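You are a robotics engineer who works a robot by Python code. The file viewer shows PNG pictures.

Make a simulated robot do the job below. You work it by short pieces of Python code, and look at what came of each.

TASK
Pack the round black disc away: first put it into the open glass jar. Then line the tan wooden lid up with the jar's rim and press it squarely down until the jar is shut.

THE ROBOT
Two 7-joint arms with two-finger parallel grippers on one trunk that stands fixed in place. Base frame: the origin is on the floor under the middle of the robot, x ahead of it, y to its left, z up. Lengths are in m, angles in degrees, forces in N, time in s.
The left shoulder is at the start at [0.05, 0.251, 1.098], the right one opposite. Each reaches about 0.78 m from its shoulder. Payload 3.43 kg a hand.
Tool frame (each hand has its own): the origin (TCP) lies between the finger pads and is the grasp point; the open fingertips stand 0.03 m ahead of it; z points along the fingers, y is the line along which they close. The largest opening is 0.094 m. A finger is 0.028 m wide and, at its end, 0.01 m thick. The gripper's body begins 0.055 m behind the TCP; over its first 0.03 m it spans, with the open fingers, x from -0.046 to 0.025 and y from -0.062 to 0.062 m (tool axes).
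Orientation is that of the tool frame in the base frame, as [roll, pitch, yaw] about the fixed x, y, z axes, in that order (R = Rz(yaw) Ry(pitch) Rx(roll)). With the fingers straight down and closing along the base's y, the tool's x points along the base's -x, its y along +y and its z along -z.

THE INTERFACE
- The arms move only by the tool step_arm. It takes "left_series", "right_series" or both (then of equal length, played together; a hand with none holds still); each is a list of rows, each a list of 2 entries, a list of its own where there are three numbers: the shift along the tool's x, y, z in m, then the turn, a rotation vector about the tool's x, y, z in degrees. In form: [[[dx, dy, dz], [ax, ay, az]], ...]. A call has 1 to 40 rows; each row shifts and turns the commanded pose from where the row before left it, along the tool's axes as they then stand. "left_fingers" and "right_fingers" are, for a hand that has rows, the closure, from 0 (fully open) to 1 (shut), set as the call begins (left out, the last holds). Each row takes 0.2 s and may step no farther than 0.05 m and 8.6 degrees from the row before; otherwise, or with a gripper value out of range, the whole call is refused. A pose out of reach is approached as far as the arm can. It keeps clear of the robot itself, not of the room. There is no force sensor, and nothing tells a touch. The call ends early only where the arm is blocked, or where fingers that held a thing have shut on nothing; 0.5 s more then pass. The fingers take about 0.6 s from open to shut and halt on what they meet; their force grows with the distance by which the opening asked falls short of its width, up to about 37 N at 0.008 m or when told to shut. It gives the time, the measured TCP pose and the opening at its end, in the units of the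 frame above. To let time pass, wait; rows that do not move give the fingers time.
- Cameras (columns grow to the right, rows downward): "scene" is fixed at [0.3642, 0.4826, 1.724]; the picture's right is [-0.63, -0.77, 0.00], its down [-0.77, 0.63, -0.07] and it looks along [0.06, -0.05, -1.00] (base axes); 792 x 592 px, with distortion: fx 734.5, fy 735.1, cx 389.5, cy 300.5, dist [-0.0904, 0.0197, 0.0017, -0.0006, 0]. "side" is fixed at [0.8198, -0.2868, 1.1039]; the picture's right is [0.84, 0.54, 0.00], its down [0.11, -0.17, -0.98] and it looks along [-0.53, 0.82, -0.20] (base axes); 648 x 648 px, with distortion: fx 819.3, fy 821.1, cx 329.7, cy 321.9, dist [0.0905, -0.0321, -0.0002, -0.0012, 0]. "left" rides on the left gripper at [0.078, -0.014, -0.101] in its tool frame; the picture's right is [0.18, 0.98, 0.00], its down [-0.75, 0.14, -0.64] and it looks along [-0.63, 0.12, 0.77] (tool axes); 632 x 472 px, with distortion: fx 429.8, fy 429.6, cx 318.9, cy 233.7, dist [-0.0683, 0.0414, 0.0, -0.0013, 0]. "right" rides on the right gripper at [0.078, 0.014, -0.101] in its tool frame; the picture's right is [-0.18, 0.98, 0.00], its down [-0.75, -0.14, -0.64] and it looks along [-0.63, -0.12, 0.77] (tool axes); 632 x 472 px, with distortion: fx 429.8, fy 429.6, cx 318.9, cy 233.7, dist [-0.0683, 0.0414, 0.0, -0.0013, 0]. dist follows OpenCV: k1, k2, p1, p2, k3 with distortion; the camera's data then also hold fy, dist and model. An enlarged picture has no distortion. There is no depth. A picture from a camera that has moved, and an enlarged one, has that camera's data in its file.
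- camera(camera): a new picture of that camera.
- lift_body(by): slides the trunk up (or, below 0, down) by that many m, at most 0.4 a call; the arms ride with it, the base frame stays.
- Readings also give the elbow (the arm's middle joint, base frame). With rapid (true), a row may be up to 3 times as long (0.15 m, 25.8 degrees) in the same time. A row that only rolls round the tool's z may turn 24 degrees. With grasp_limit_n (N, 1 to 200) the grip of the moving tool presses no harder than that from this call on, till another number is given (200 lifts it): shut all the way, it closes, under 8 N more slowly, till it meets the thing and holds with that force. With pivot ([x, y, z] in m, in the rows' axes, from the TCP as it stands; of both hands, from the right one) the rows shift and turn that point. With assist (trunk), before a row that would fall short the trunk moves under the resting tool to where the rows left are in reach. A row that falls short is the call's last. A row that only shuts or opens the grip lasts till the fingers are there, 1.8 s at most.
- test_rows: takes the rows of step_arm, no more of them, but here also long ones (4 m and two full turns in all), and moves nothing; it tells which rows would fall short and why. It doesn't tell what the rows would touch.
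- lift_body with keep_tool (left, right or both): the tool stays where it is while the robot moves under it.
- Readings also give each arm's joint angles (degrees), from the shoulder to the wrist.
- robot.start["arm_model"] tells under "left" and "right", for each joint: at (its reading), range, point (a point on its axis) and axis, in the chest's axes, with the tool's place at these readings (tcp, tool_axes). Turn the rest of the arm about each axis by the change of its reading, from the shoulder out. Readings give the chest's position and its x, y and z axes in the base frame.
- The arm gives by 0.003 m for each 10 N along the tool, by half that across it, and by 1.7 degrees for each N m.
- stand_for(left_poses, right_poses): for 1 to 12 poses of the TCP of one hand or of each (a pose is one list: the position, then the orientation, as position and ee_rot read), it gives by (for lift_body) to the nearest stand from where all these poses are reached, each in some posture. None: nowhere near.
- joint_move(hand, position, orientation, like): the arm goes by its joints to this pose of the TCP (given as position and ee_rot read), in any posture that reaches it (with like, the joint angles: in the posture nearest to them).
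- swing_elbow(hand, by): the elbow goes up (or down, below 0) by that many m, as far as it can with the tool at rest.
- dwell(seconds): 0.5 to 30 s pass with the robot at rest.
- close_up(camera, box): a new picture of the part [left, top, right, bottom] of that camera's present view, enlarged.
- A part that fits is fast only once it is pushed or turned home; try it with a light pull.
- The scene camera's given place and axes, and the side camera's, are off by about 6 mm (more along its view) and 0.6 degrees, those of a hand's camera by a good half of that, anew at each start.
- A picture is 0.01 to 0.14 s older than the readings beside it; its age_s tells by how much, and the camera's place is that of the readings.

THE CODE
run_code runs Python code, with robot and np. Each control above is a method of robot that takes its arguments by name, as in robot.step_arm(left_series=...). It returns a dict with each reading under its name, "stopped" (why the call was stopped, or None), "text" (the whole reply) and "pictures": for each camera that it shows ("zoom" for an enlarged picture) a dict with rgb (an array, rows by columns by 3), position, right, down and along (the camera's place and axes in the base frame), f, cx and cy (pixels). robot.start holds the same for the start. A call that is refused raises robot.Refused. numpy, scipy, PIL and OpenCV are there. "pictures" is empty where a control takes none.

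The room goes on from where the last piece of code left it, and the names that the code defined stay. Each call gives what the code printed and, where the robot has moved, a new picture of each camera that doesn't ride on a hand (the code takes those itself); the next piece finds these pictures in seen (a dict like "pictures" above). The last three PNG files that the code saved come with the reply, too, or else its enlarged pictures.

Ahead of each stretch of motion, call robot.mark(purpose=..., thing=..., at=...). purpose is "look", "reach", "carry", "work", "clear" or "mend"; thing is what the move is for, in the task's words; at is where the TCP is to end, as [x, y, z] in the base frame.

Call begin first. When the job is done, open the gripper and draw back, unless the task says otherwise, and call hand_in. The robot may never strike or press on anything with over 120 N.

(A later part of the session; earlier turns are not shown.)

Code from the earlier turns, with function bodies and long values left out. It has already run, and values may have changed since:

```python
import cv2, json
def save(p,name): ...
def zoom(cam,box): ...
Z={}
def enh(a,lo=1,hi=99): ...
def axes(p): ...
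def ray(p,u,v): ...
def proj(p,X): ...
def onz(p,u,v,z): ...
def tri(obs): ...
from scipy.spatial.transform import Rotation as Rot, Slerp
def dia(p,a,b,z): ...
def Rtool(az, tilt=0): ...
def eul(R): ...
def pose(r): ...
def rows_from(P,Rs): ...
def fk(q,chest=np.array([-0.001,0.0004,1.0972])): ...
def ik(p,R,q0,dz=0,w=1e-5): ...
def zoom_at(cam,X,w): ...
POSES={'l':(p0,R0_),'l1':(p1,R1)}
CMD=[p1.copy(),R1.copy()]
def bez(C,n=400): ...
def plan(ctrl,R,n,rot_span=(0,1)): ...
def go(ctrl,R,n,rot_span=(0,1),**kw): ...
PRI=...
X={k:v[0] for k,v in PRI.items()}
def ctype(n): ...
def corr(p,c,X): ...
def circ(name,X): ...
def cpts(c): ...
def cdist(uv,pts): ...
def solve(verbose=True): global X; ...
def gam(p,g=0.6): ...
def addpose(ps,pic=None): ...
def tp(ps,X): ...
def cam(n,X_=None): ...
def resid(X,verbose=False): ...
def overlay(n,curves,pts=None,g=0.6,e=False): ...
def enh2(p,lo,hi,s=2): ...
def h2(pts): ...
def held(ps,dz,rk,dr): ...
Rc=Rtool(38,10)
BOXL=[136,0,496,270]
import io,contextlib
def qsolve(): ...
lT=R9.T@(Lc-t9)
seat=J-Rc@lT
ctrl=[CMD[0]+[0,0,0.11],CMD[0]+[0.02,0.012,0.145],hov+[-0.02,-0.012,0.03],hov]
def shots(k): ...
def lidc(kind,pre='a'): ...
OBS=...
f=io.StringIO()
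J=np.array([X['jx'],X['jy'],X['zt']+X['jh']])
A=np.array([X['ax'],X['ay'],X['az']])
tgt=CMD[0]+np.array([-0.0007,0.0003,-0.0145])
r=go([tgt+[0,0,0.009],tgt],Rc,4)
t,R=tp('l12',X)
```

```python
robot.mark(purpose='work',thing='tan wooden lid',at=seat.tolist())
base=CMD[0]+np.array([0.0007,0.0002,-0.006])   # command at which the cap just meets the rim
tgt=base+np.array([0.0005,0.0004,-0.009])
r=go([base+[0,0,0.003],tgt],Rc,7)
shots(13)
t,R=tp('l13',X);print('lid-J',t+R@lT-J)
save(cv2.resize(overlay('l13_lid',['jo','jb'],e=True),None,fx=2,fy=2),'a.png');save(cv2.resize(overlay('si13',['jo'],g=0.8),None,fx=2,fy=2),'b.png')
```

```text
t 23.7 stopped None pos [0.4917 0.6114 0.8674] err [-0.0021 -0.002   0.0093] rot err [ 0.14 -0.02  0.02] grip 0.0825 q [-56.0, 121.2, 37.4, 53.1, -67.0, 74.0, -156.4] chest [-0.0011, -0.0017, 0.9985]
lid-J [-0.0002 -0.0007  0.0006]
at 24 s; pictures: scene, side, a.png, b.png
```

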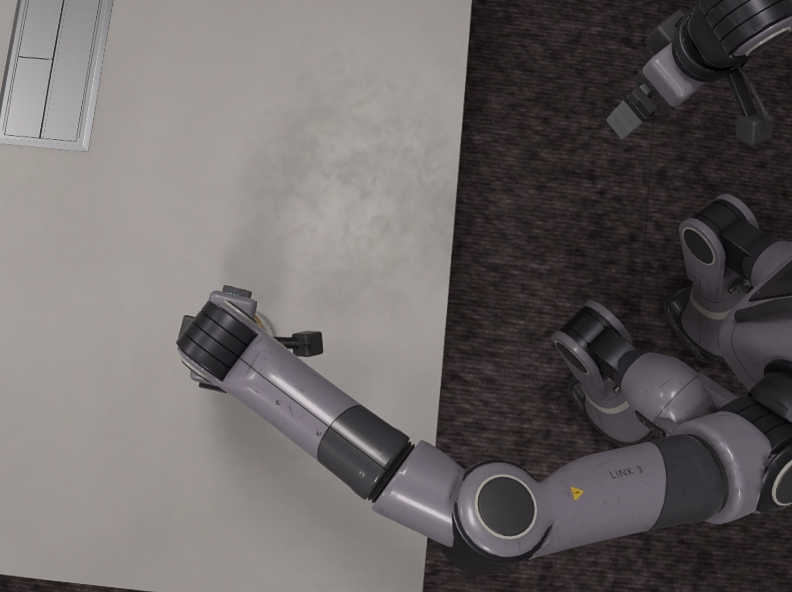

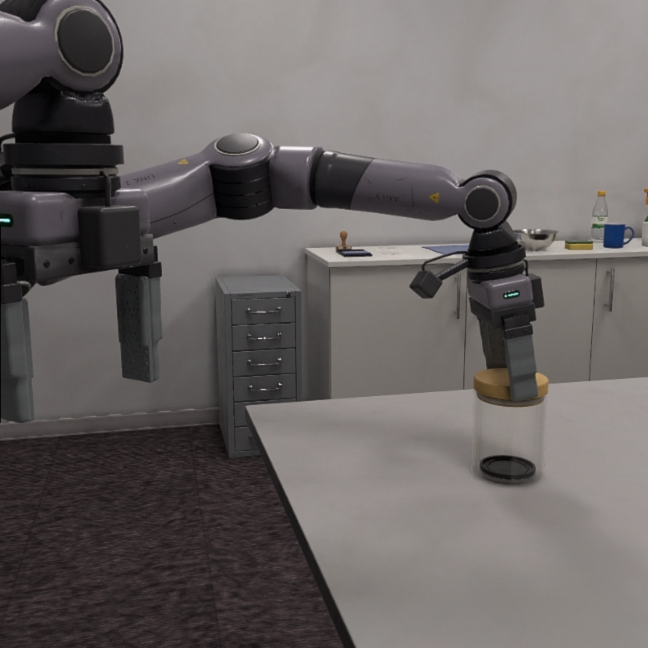

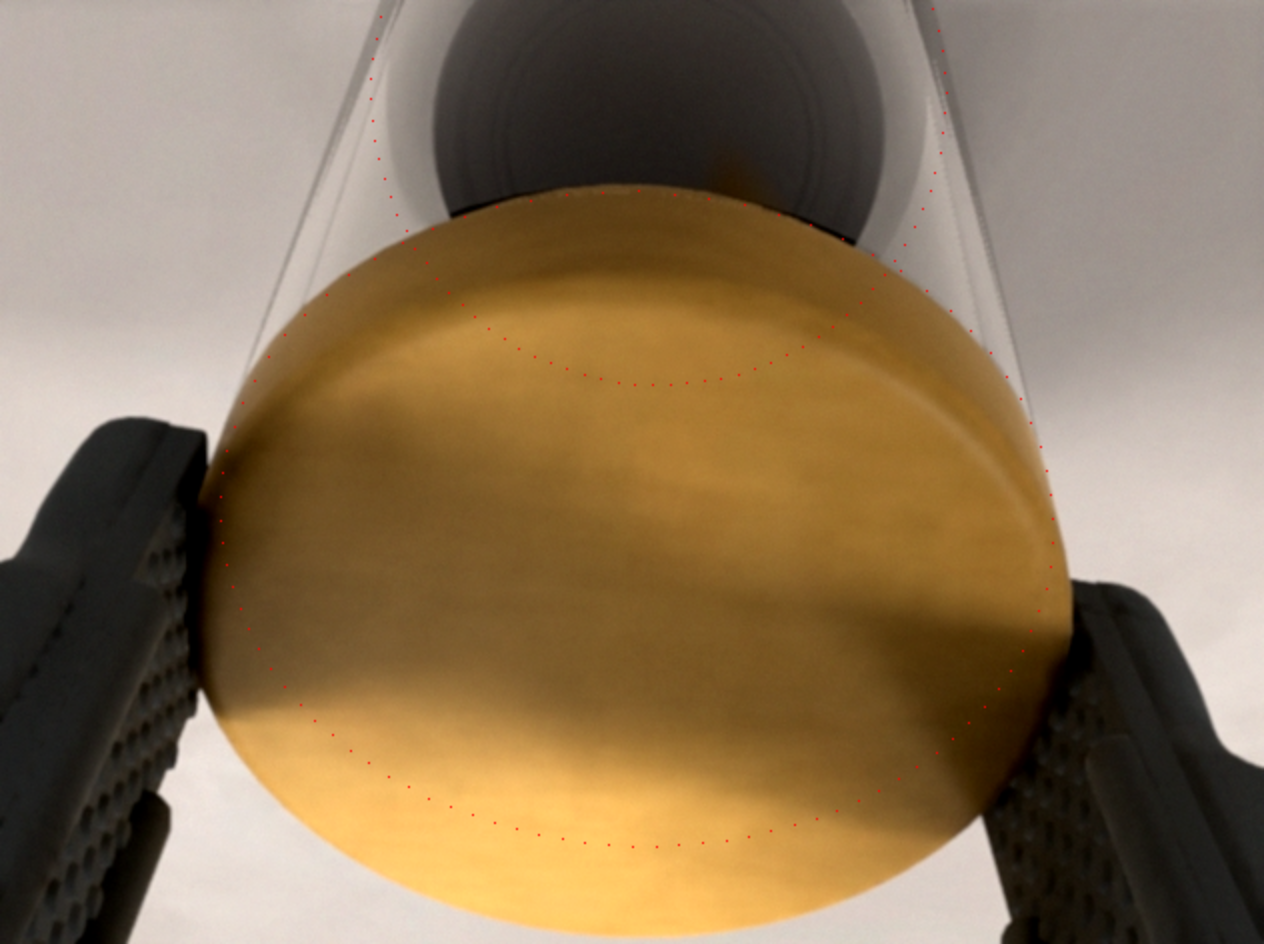

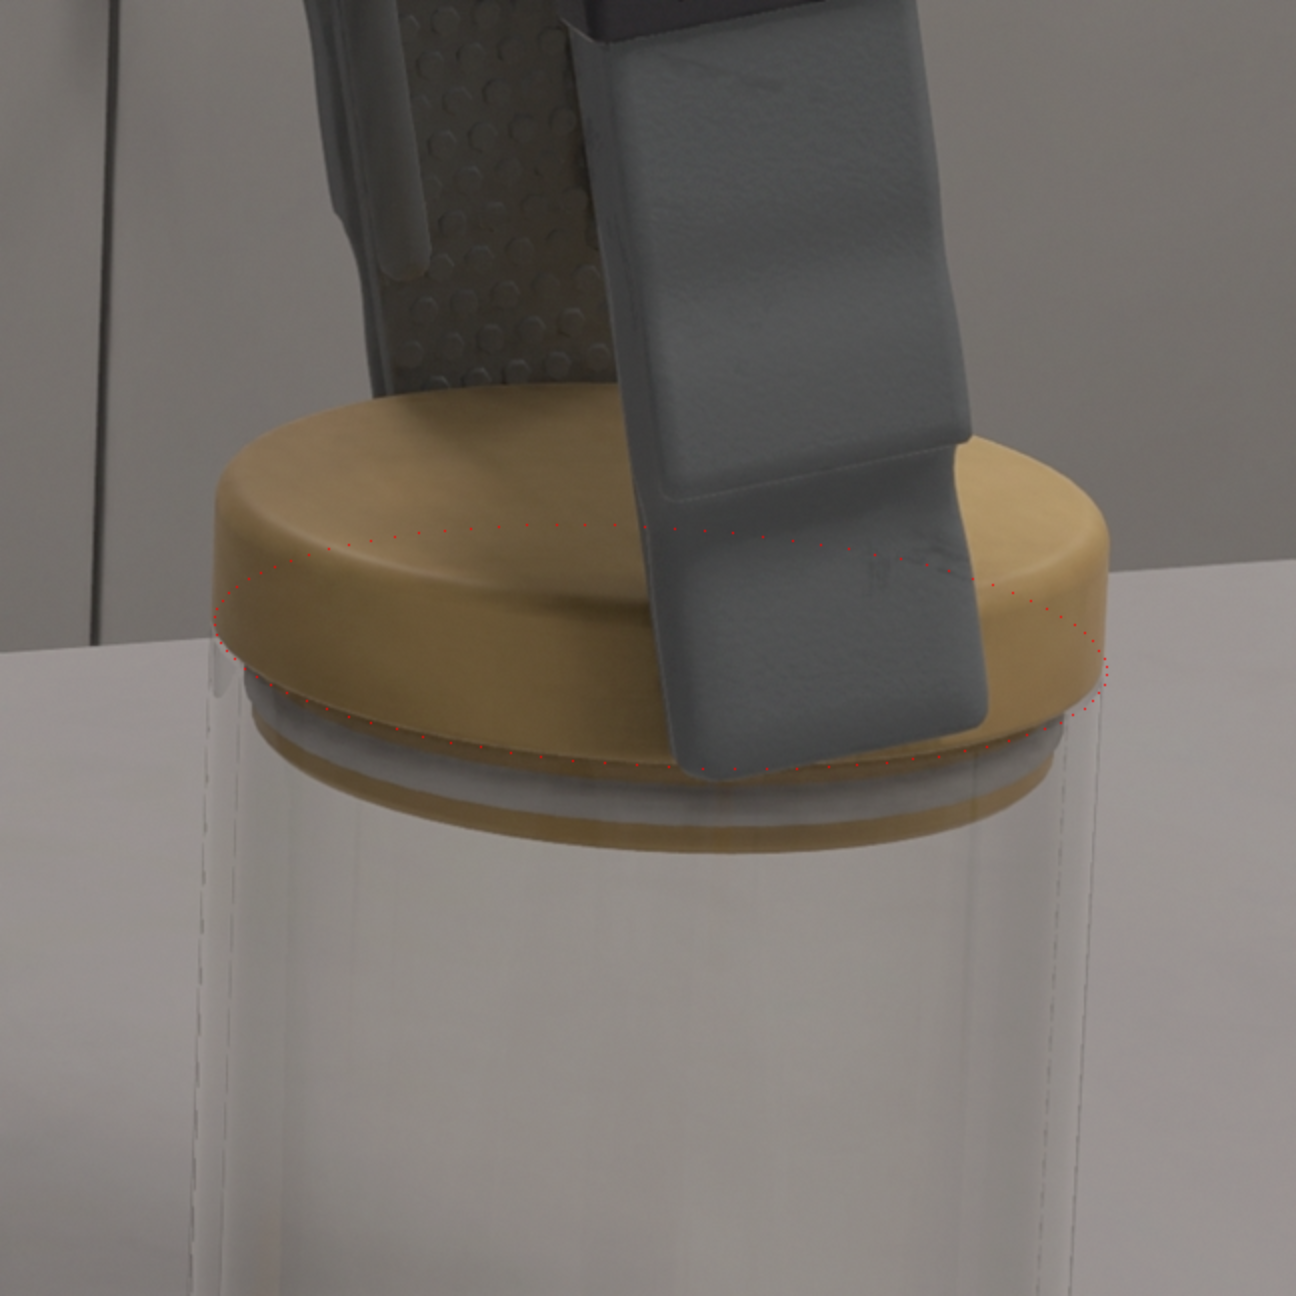

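```python
BOXJ=[446,362,574,490]
Z['si13j']=zoom('side',BOXJ)
neutral=np.array([base[0],base[1],0.8688])
robot.mark(purpose='work',thing='tan wooden lid',at=(seat+[0,0,0.005]).tolist())
r=go([neutral+[0,0,0.006]],Rc,5)
shots(14);Z['si14j']=zoom('side',BOXJ)
t,R=tp('l14',X);print('lid-J',t+R@lT-J)
save(np.hstack([overlay('si13j',['jo','jb'],e=True),overlay('si14j',['jo','jb'],e=True)]),'a.png');save(cv2.resize(overlay('si14',['jo'],g=0.8),None,fx=2,fy=2),'b.png')
```

```text
t 24.9 stopped None pos [0.4934 0.6136 0.8729] err [ 0.0001  0.0006 -0.0019] rot err [-0.12  0.16  0.  ] grip 0.0825 q [-55.1, 121.6, 37.2, 52.4, -66.7, 75.2, -157.0] chest [-0.0003, 0.0003, 0.9969]
lid-J [0.001  0.0007 0.0062]
at 25 s; pictures: scene, side, a.png, b.png
```

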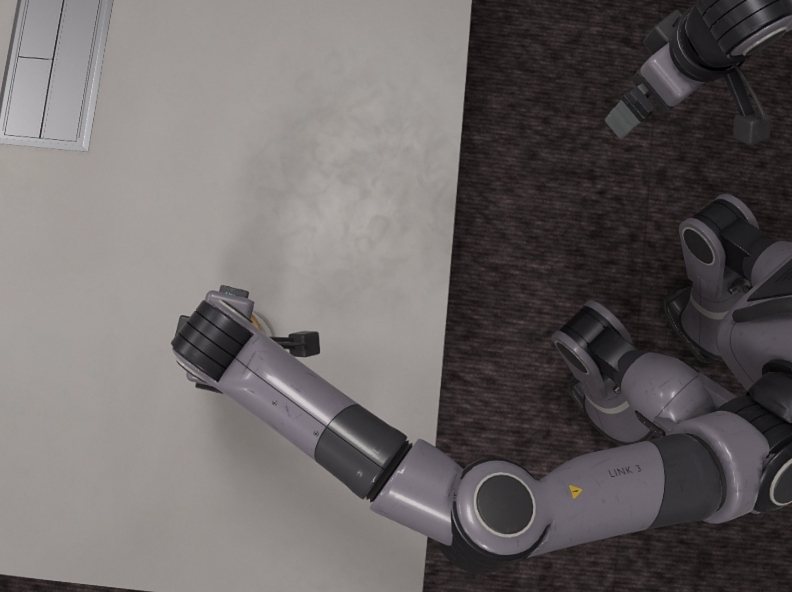

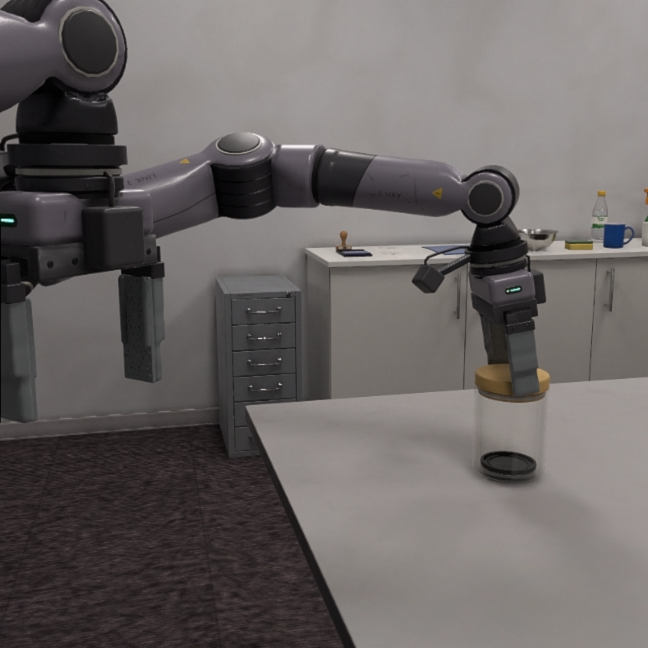

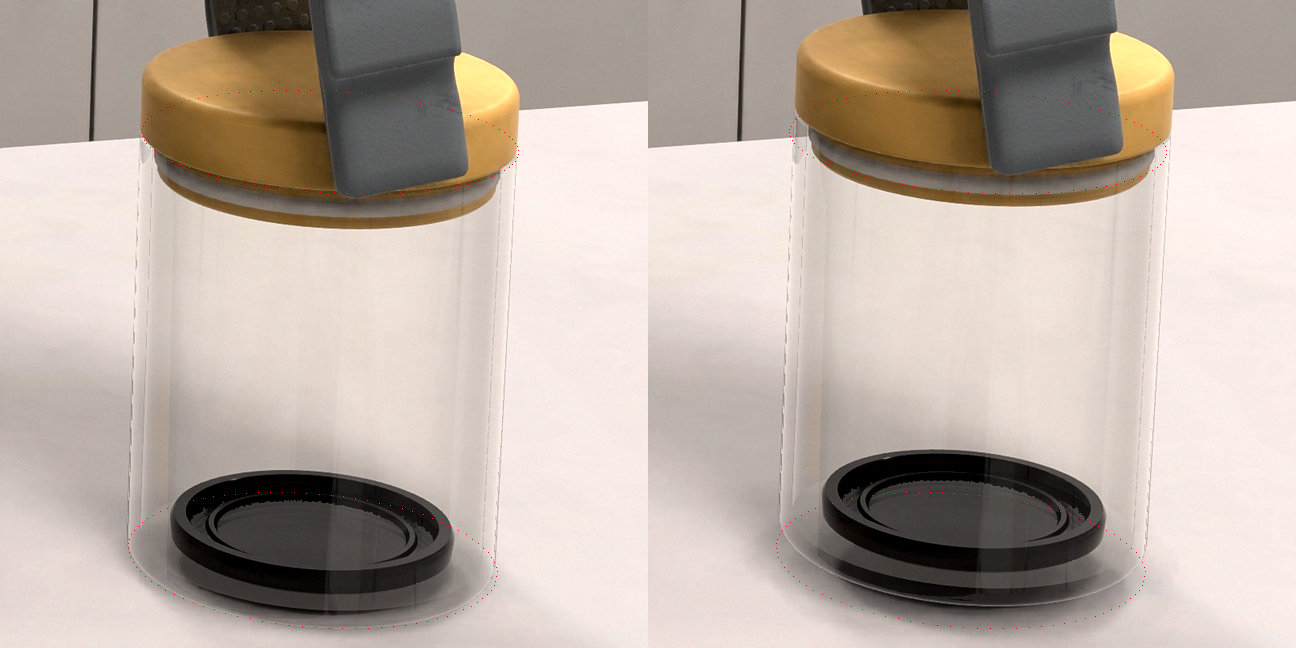

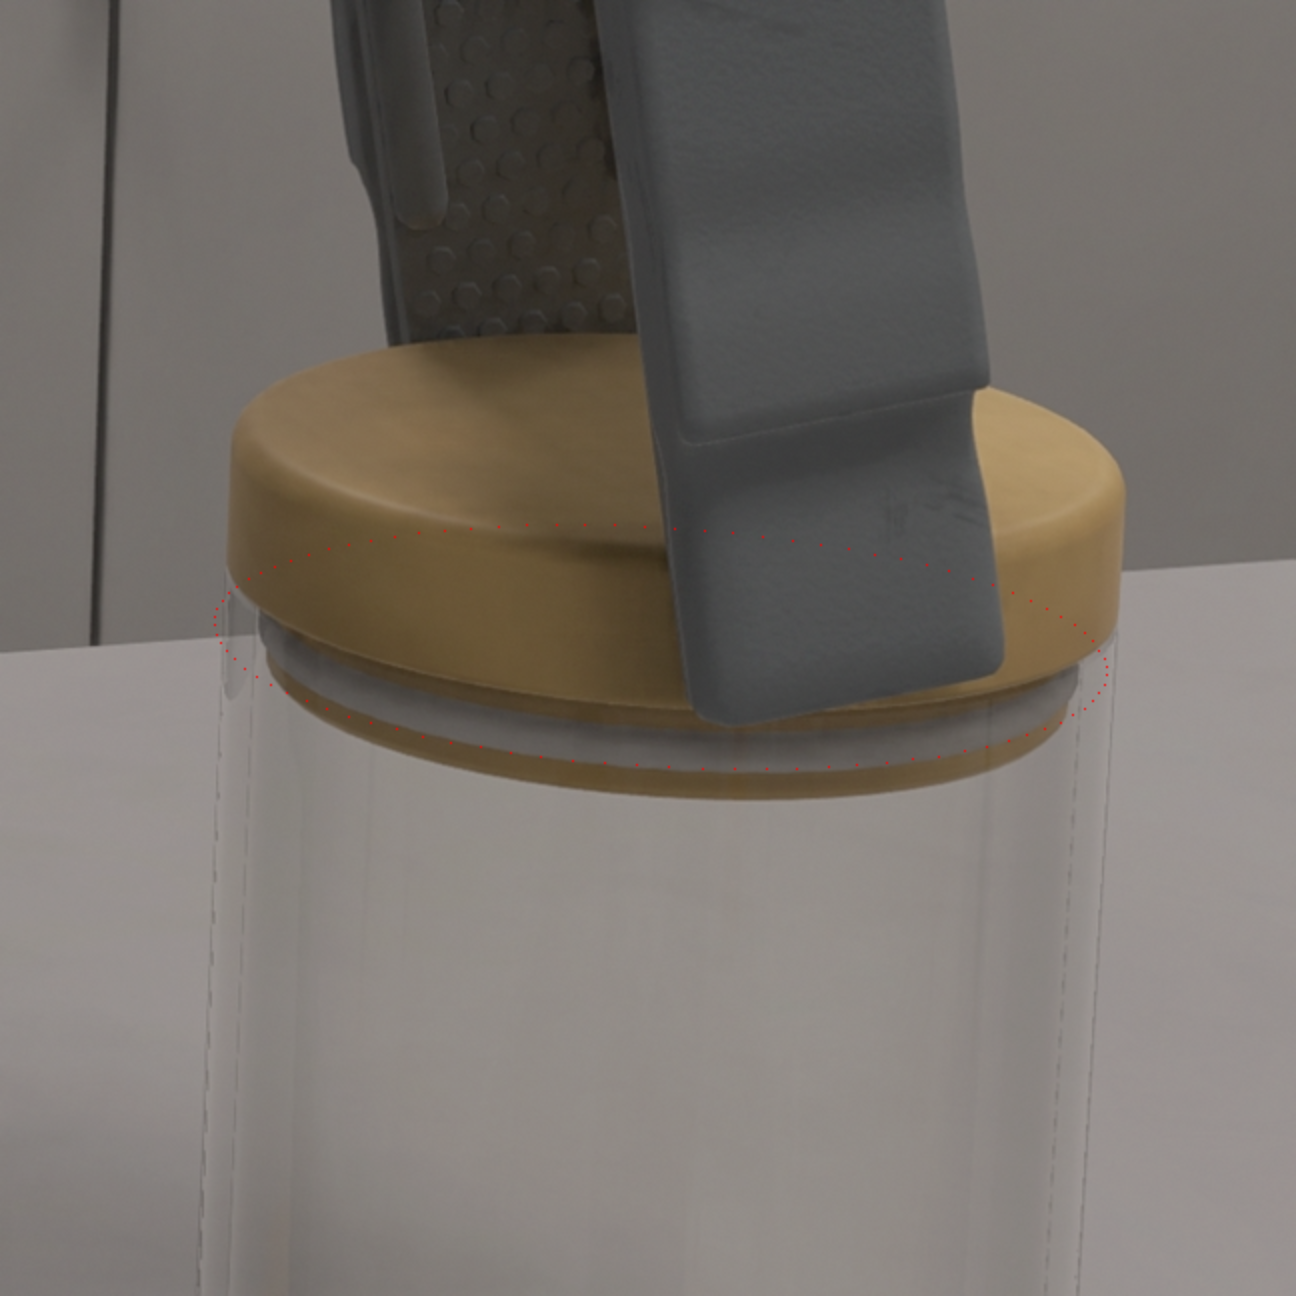

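```python
robot.mark(purpose='work',thing='tan wooden lid',at=seat.tolist())
r=go([neutral+[-0.0003,-0.0002,-0.001]],Rc,3)
end=np.array([0.41,0.545,0.99])
robot.mark(purpose='clear',thing='tan wooden lid',at=end.tolist())
r=robot.step_arm(left_series=[[[0,0,0],[0,0,0]]],left_fingers=0.0);print(r['left_grip_width'],r['left_position'])
ctrl=[CMD[0]-Rc@np.array([0,0,0.07]),end]
t=robot.test_rows(left_series=rows_from(*plan(ctrl,Rc,8)))['text'];print(t)
if r['left_grip_width']>0.092 and 'every row' in t:
    r=go(ctrl,Rc,8)
Z['si15']=zoom('side',BOXJ);Z['sc15']=zoom('scene',[170,288,302,388])
save(cv2.resize(overlay('si15',['jo','jb'],e=True),None,fx=2,fy=2),'a.png');save(overlay('sc15',['jo'],g=1),'b.png')
```

```text
t 25.8 stopped None pos [0.4937 0.6131 0.8682] err [0.0007 0.0003 0.0004] rot err [0.08 0.06 0.02] grip 0.0825 q [-55.7, 121.5, 37.1, 52.8, -66.6, 74.2, -156.6] chest [-0.0007, -0.0002, 0.9971]
0.094 [0.494, 0.6133, 0.8666]
every row is in reach
t 28.4 stopped None pos [0.4091 0.5451 0.9887] err [-0.0009  0.0001 -0.0013] rot err [0.08 0.06 0.12] grip 0.094 q [-20.2, 110.5, 33.9, 82.7, -78.8, 96.7, -138.8] chest [-0.0005, -0.0, 0.9967]
at 28 s; pictures: scene, side, a.png, b.png
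```

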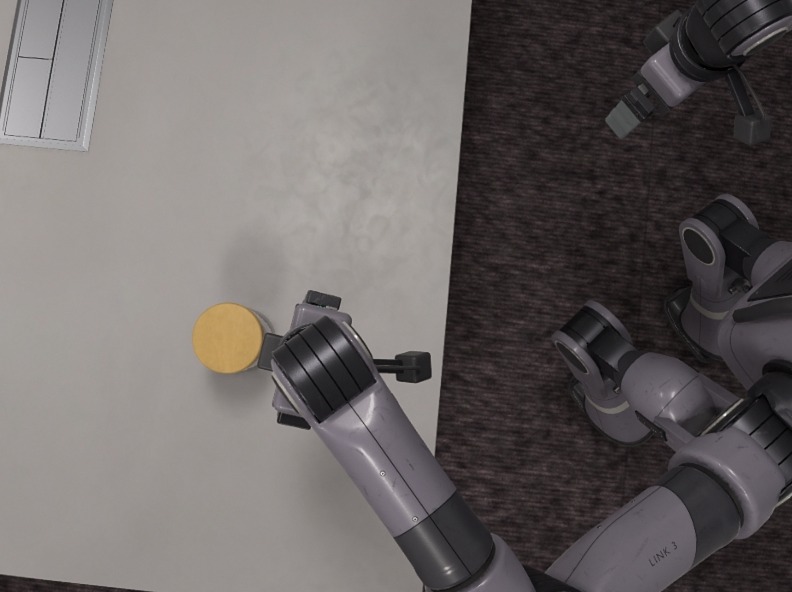

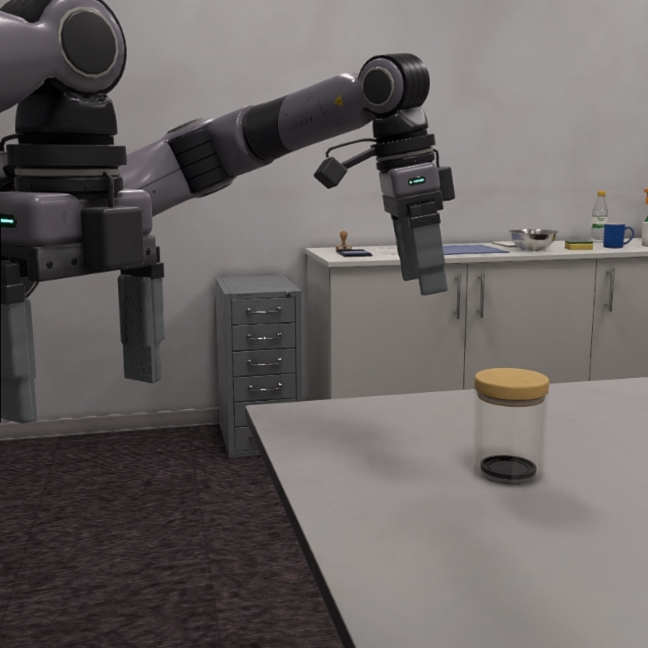

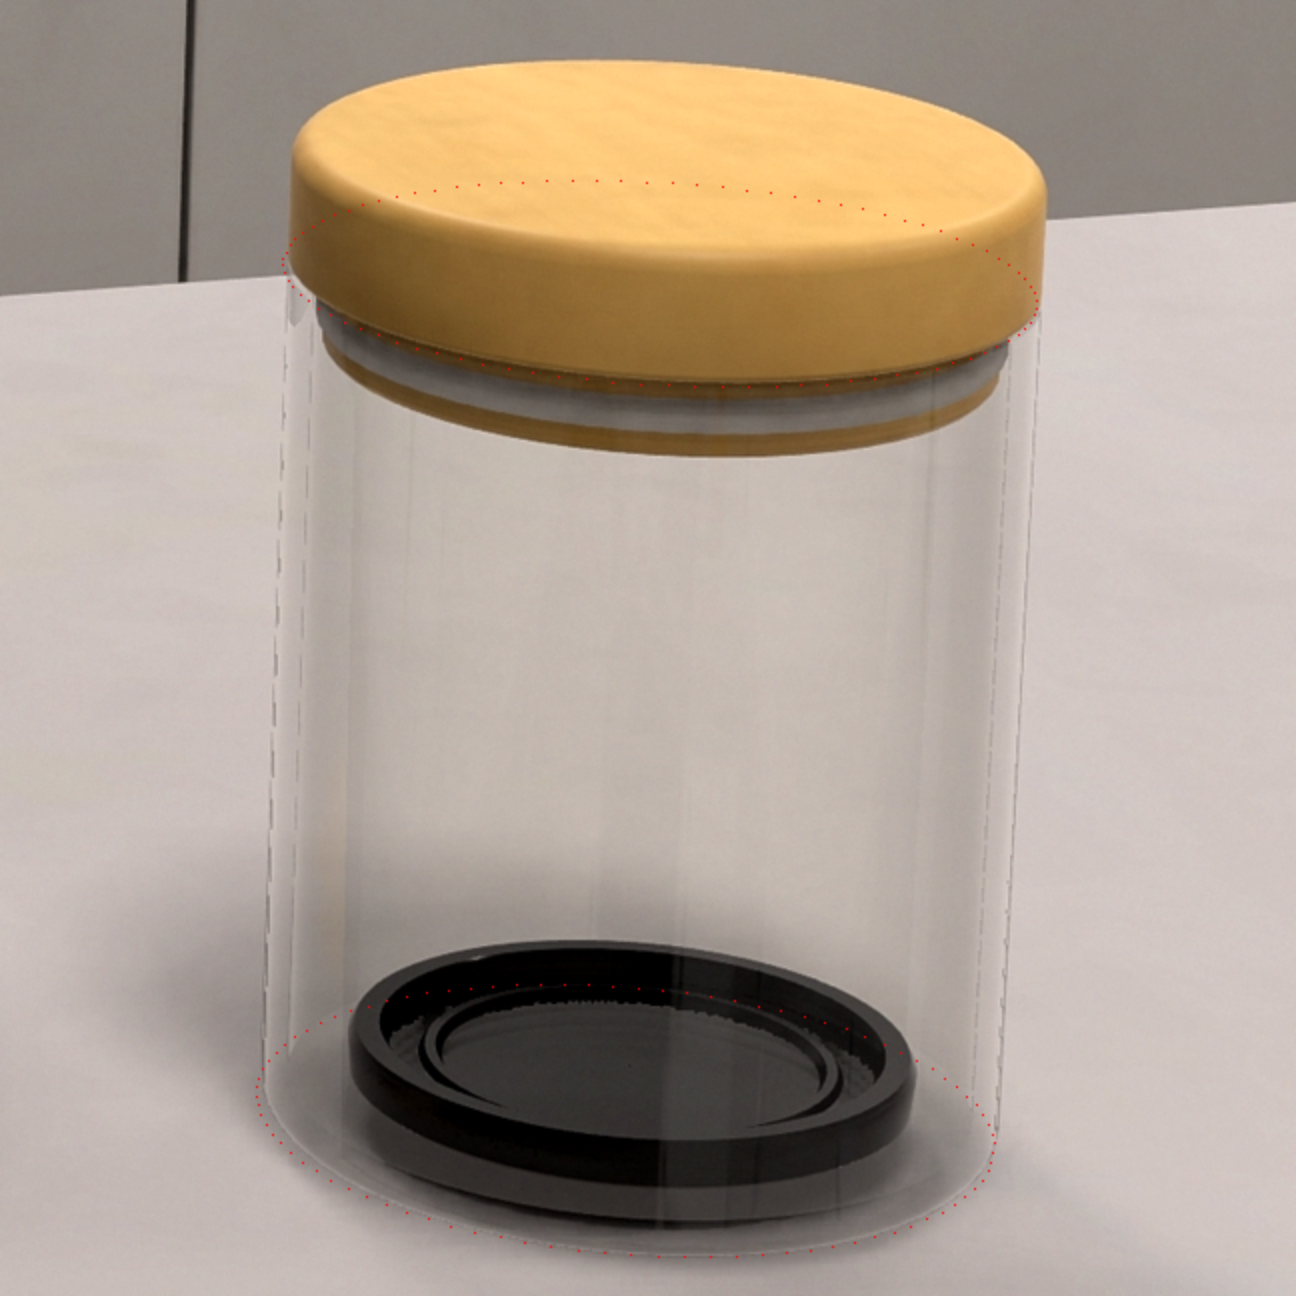

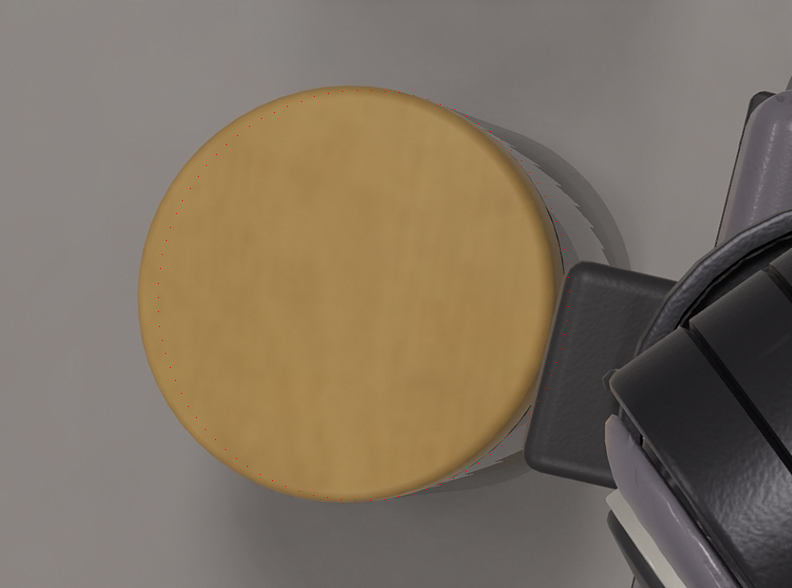

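Request:
hand_in()

```text
Handed in.
```

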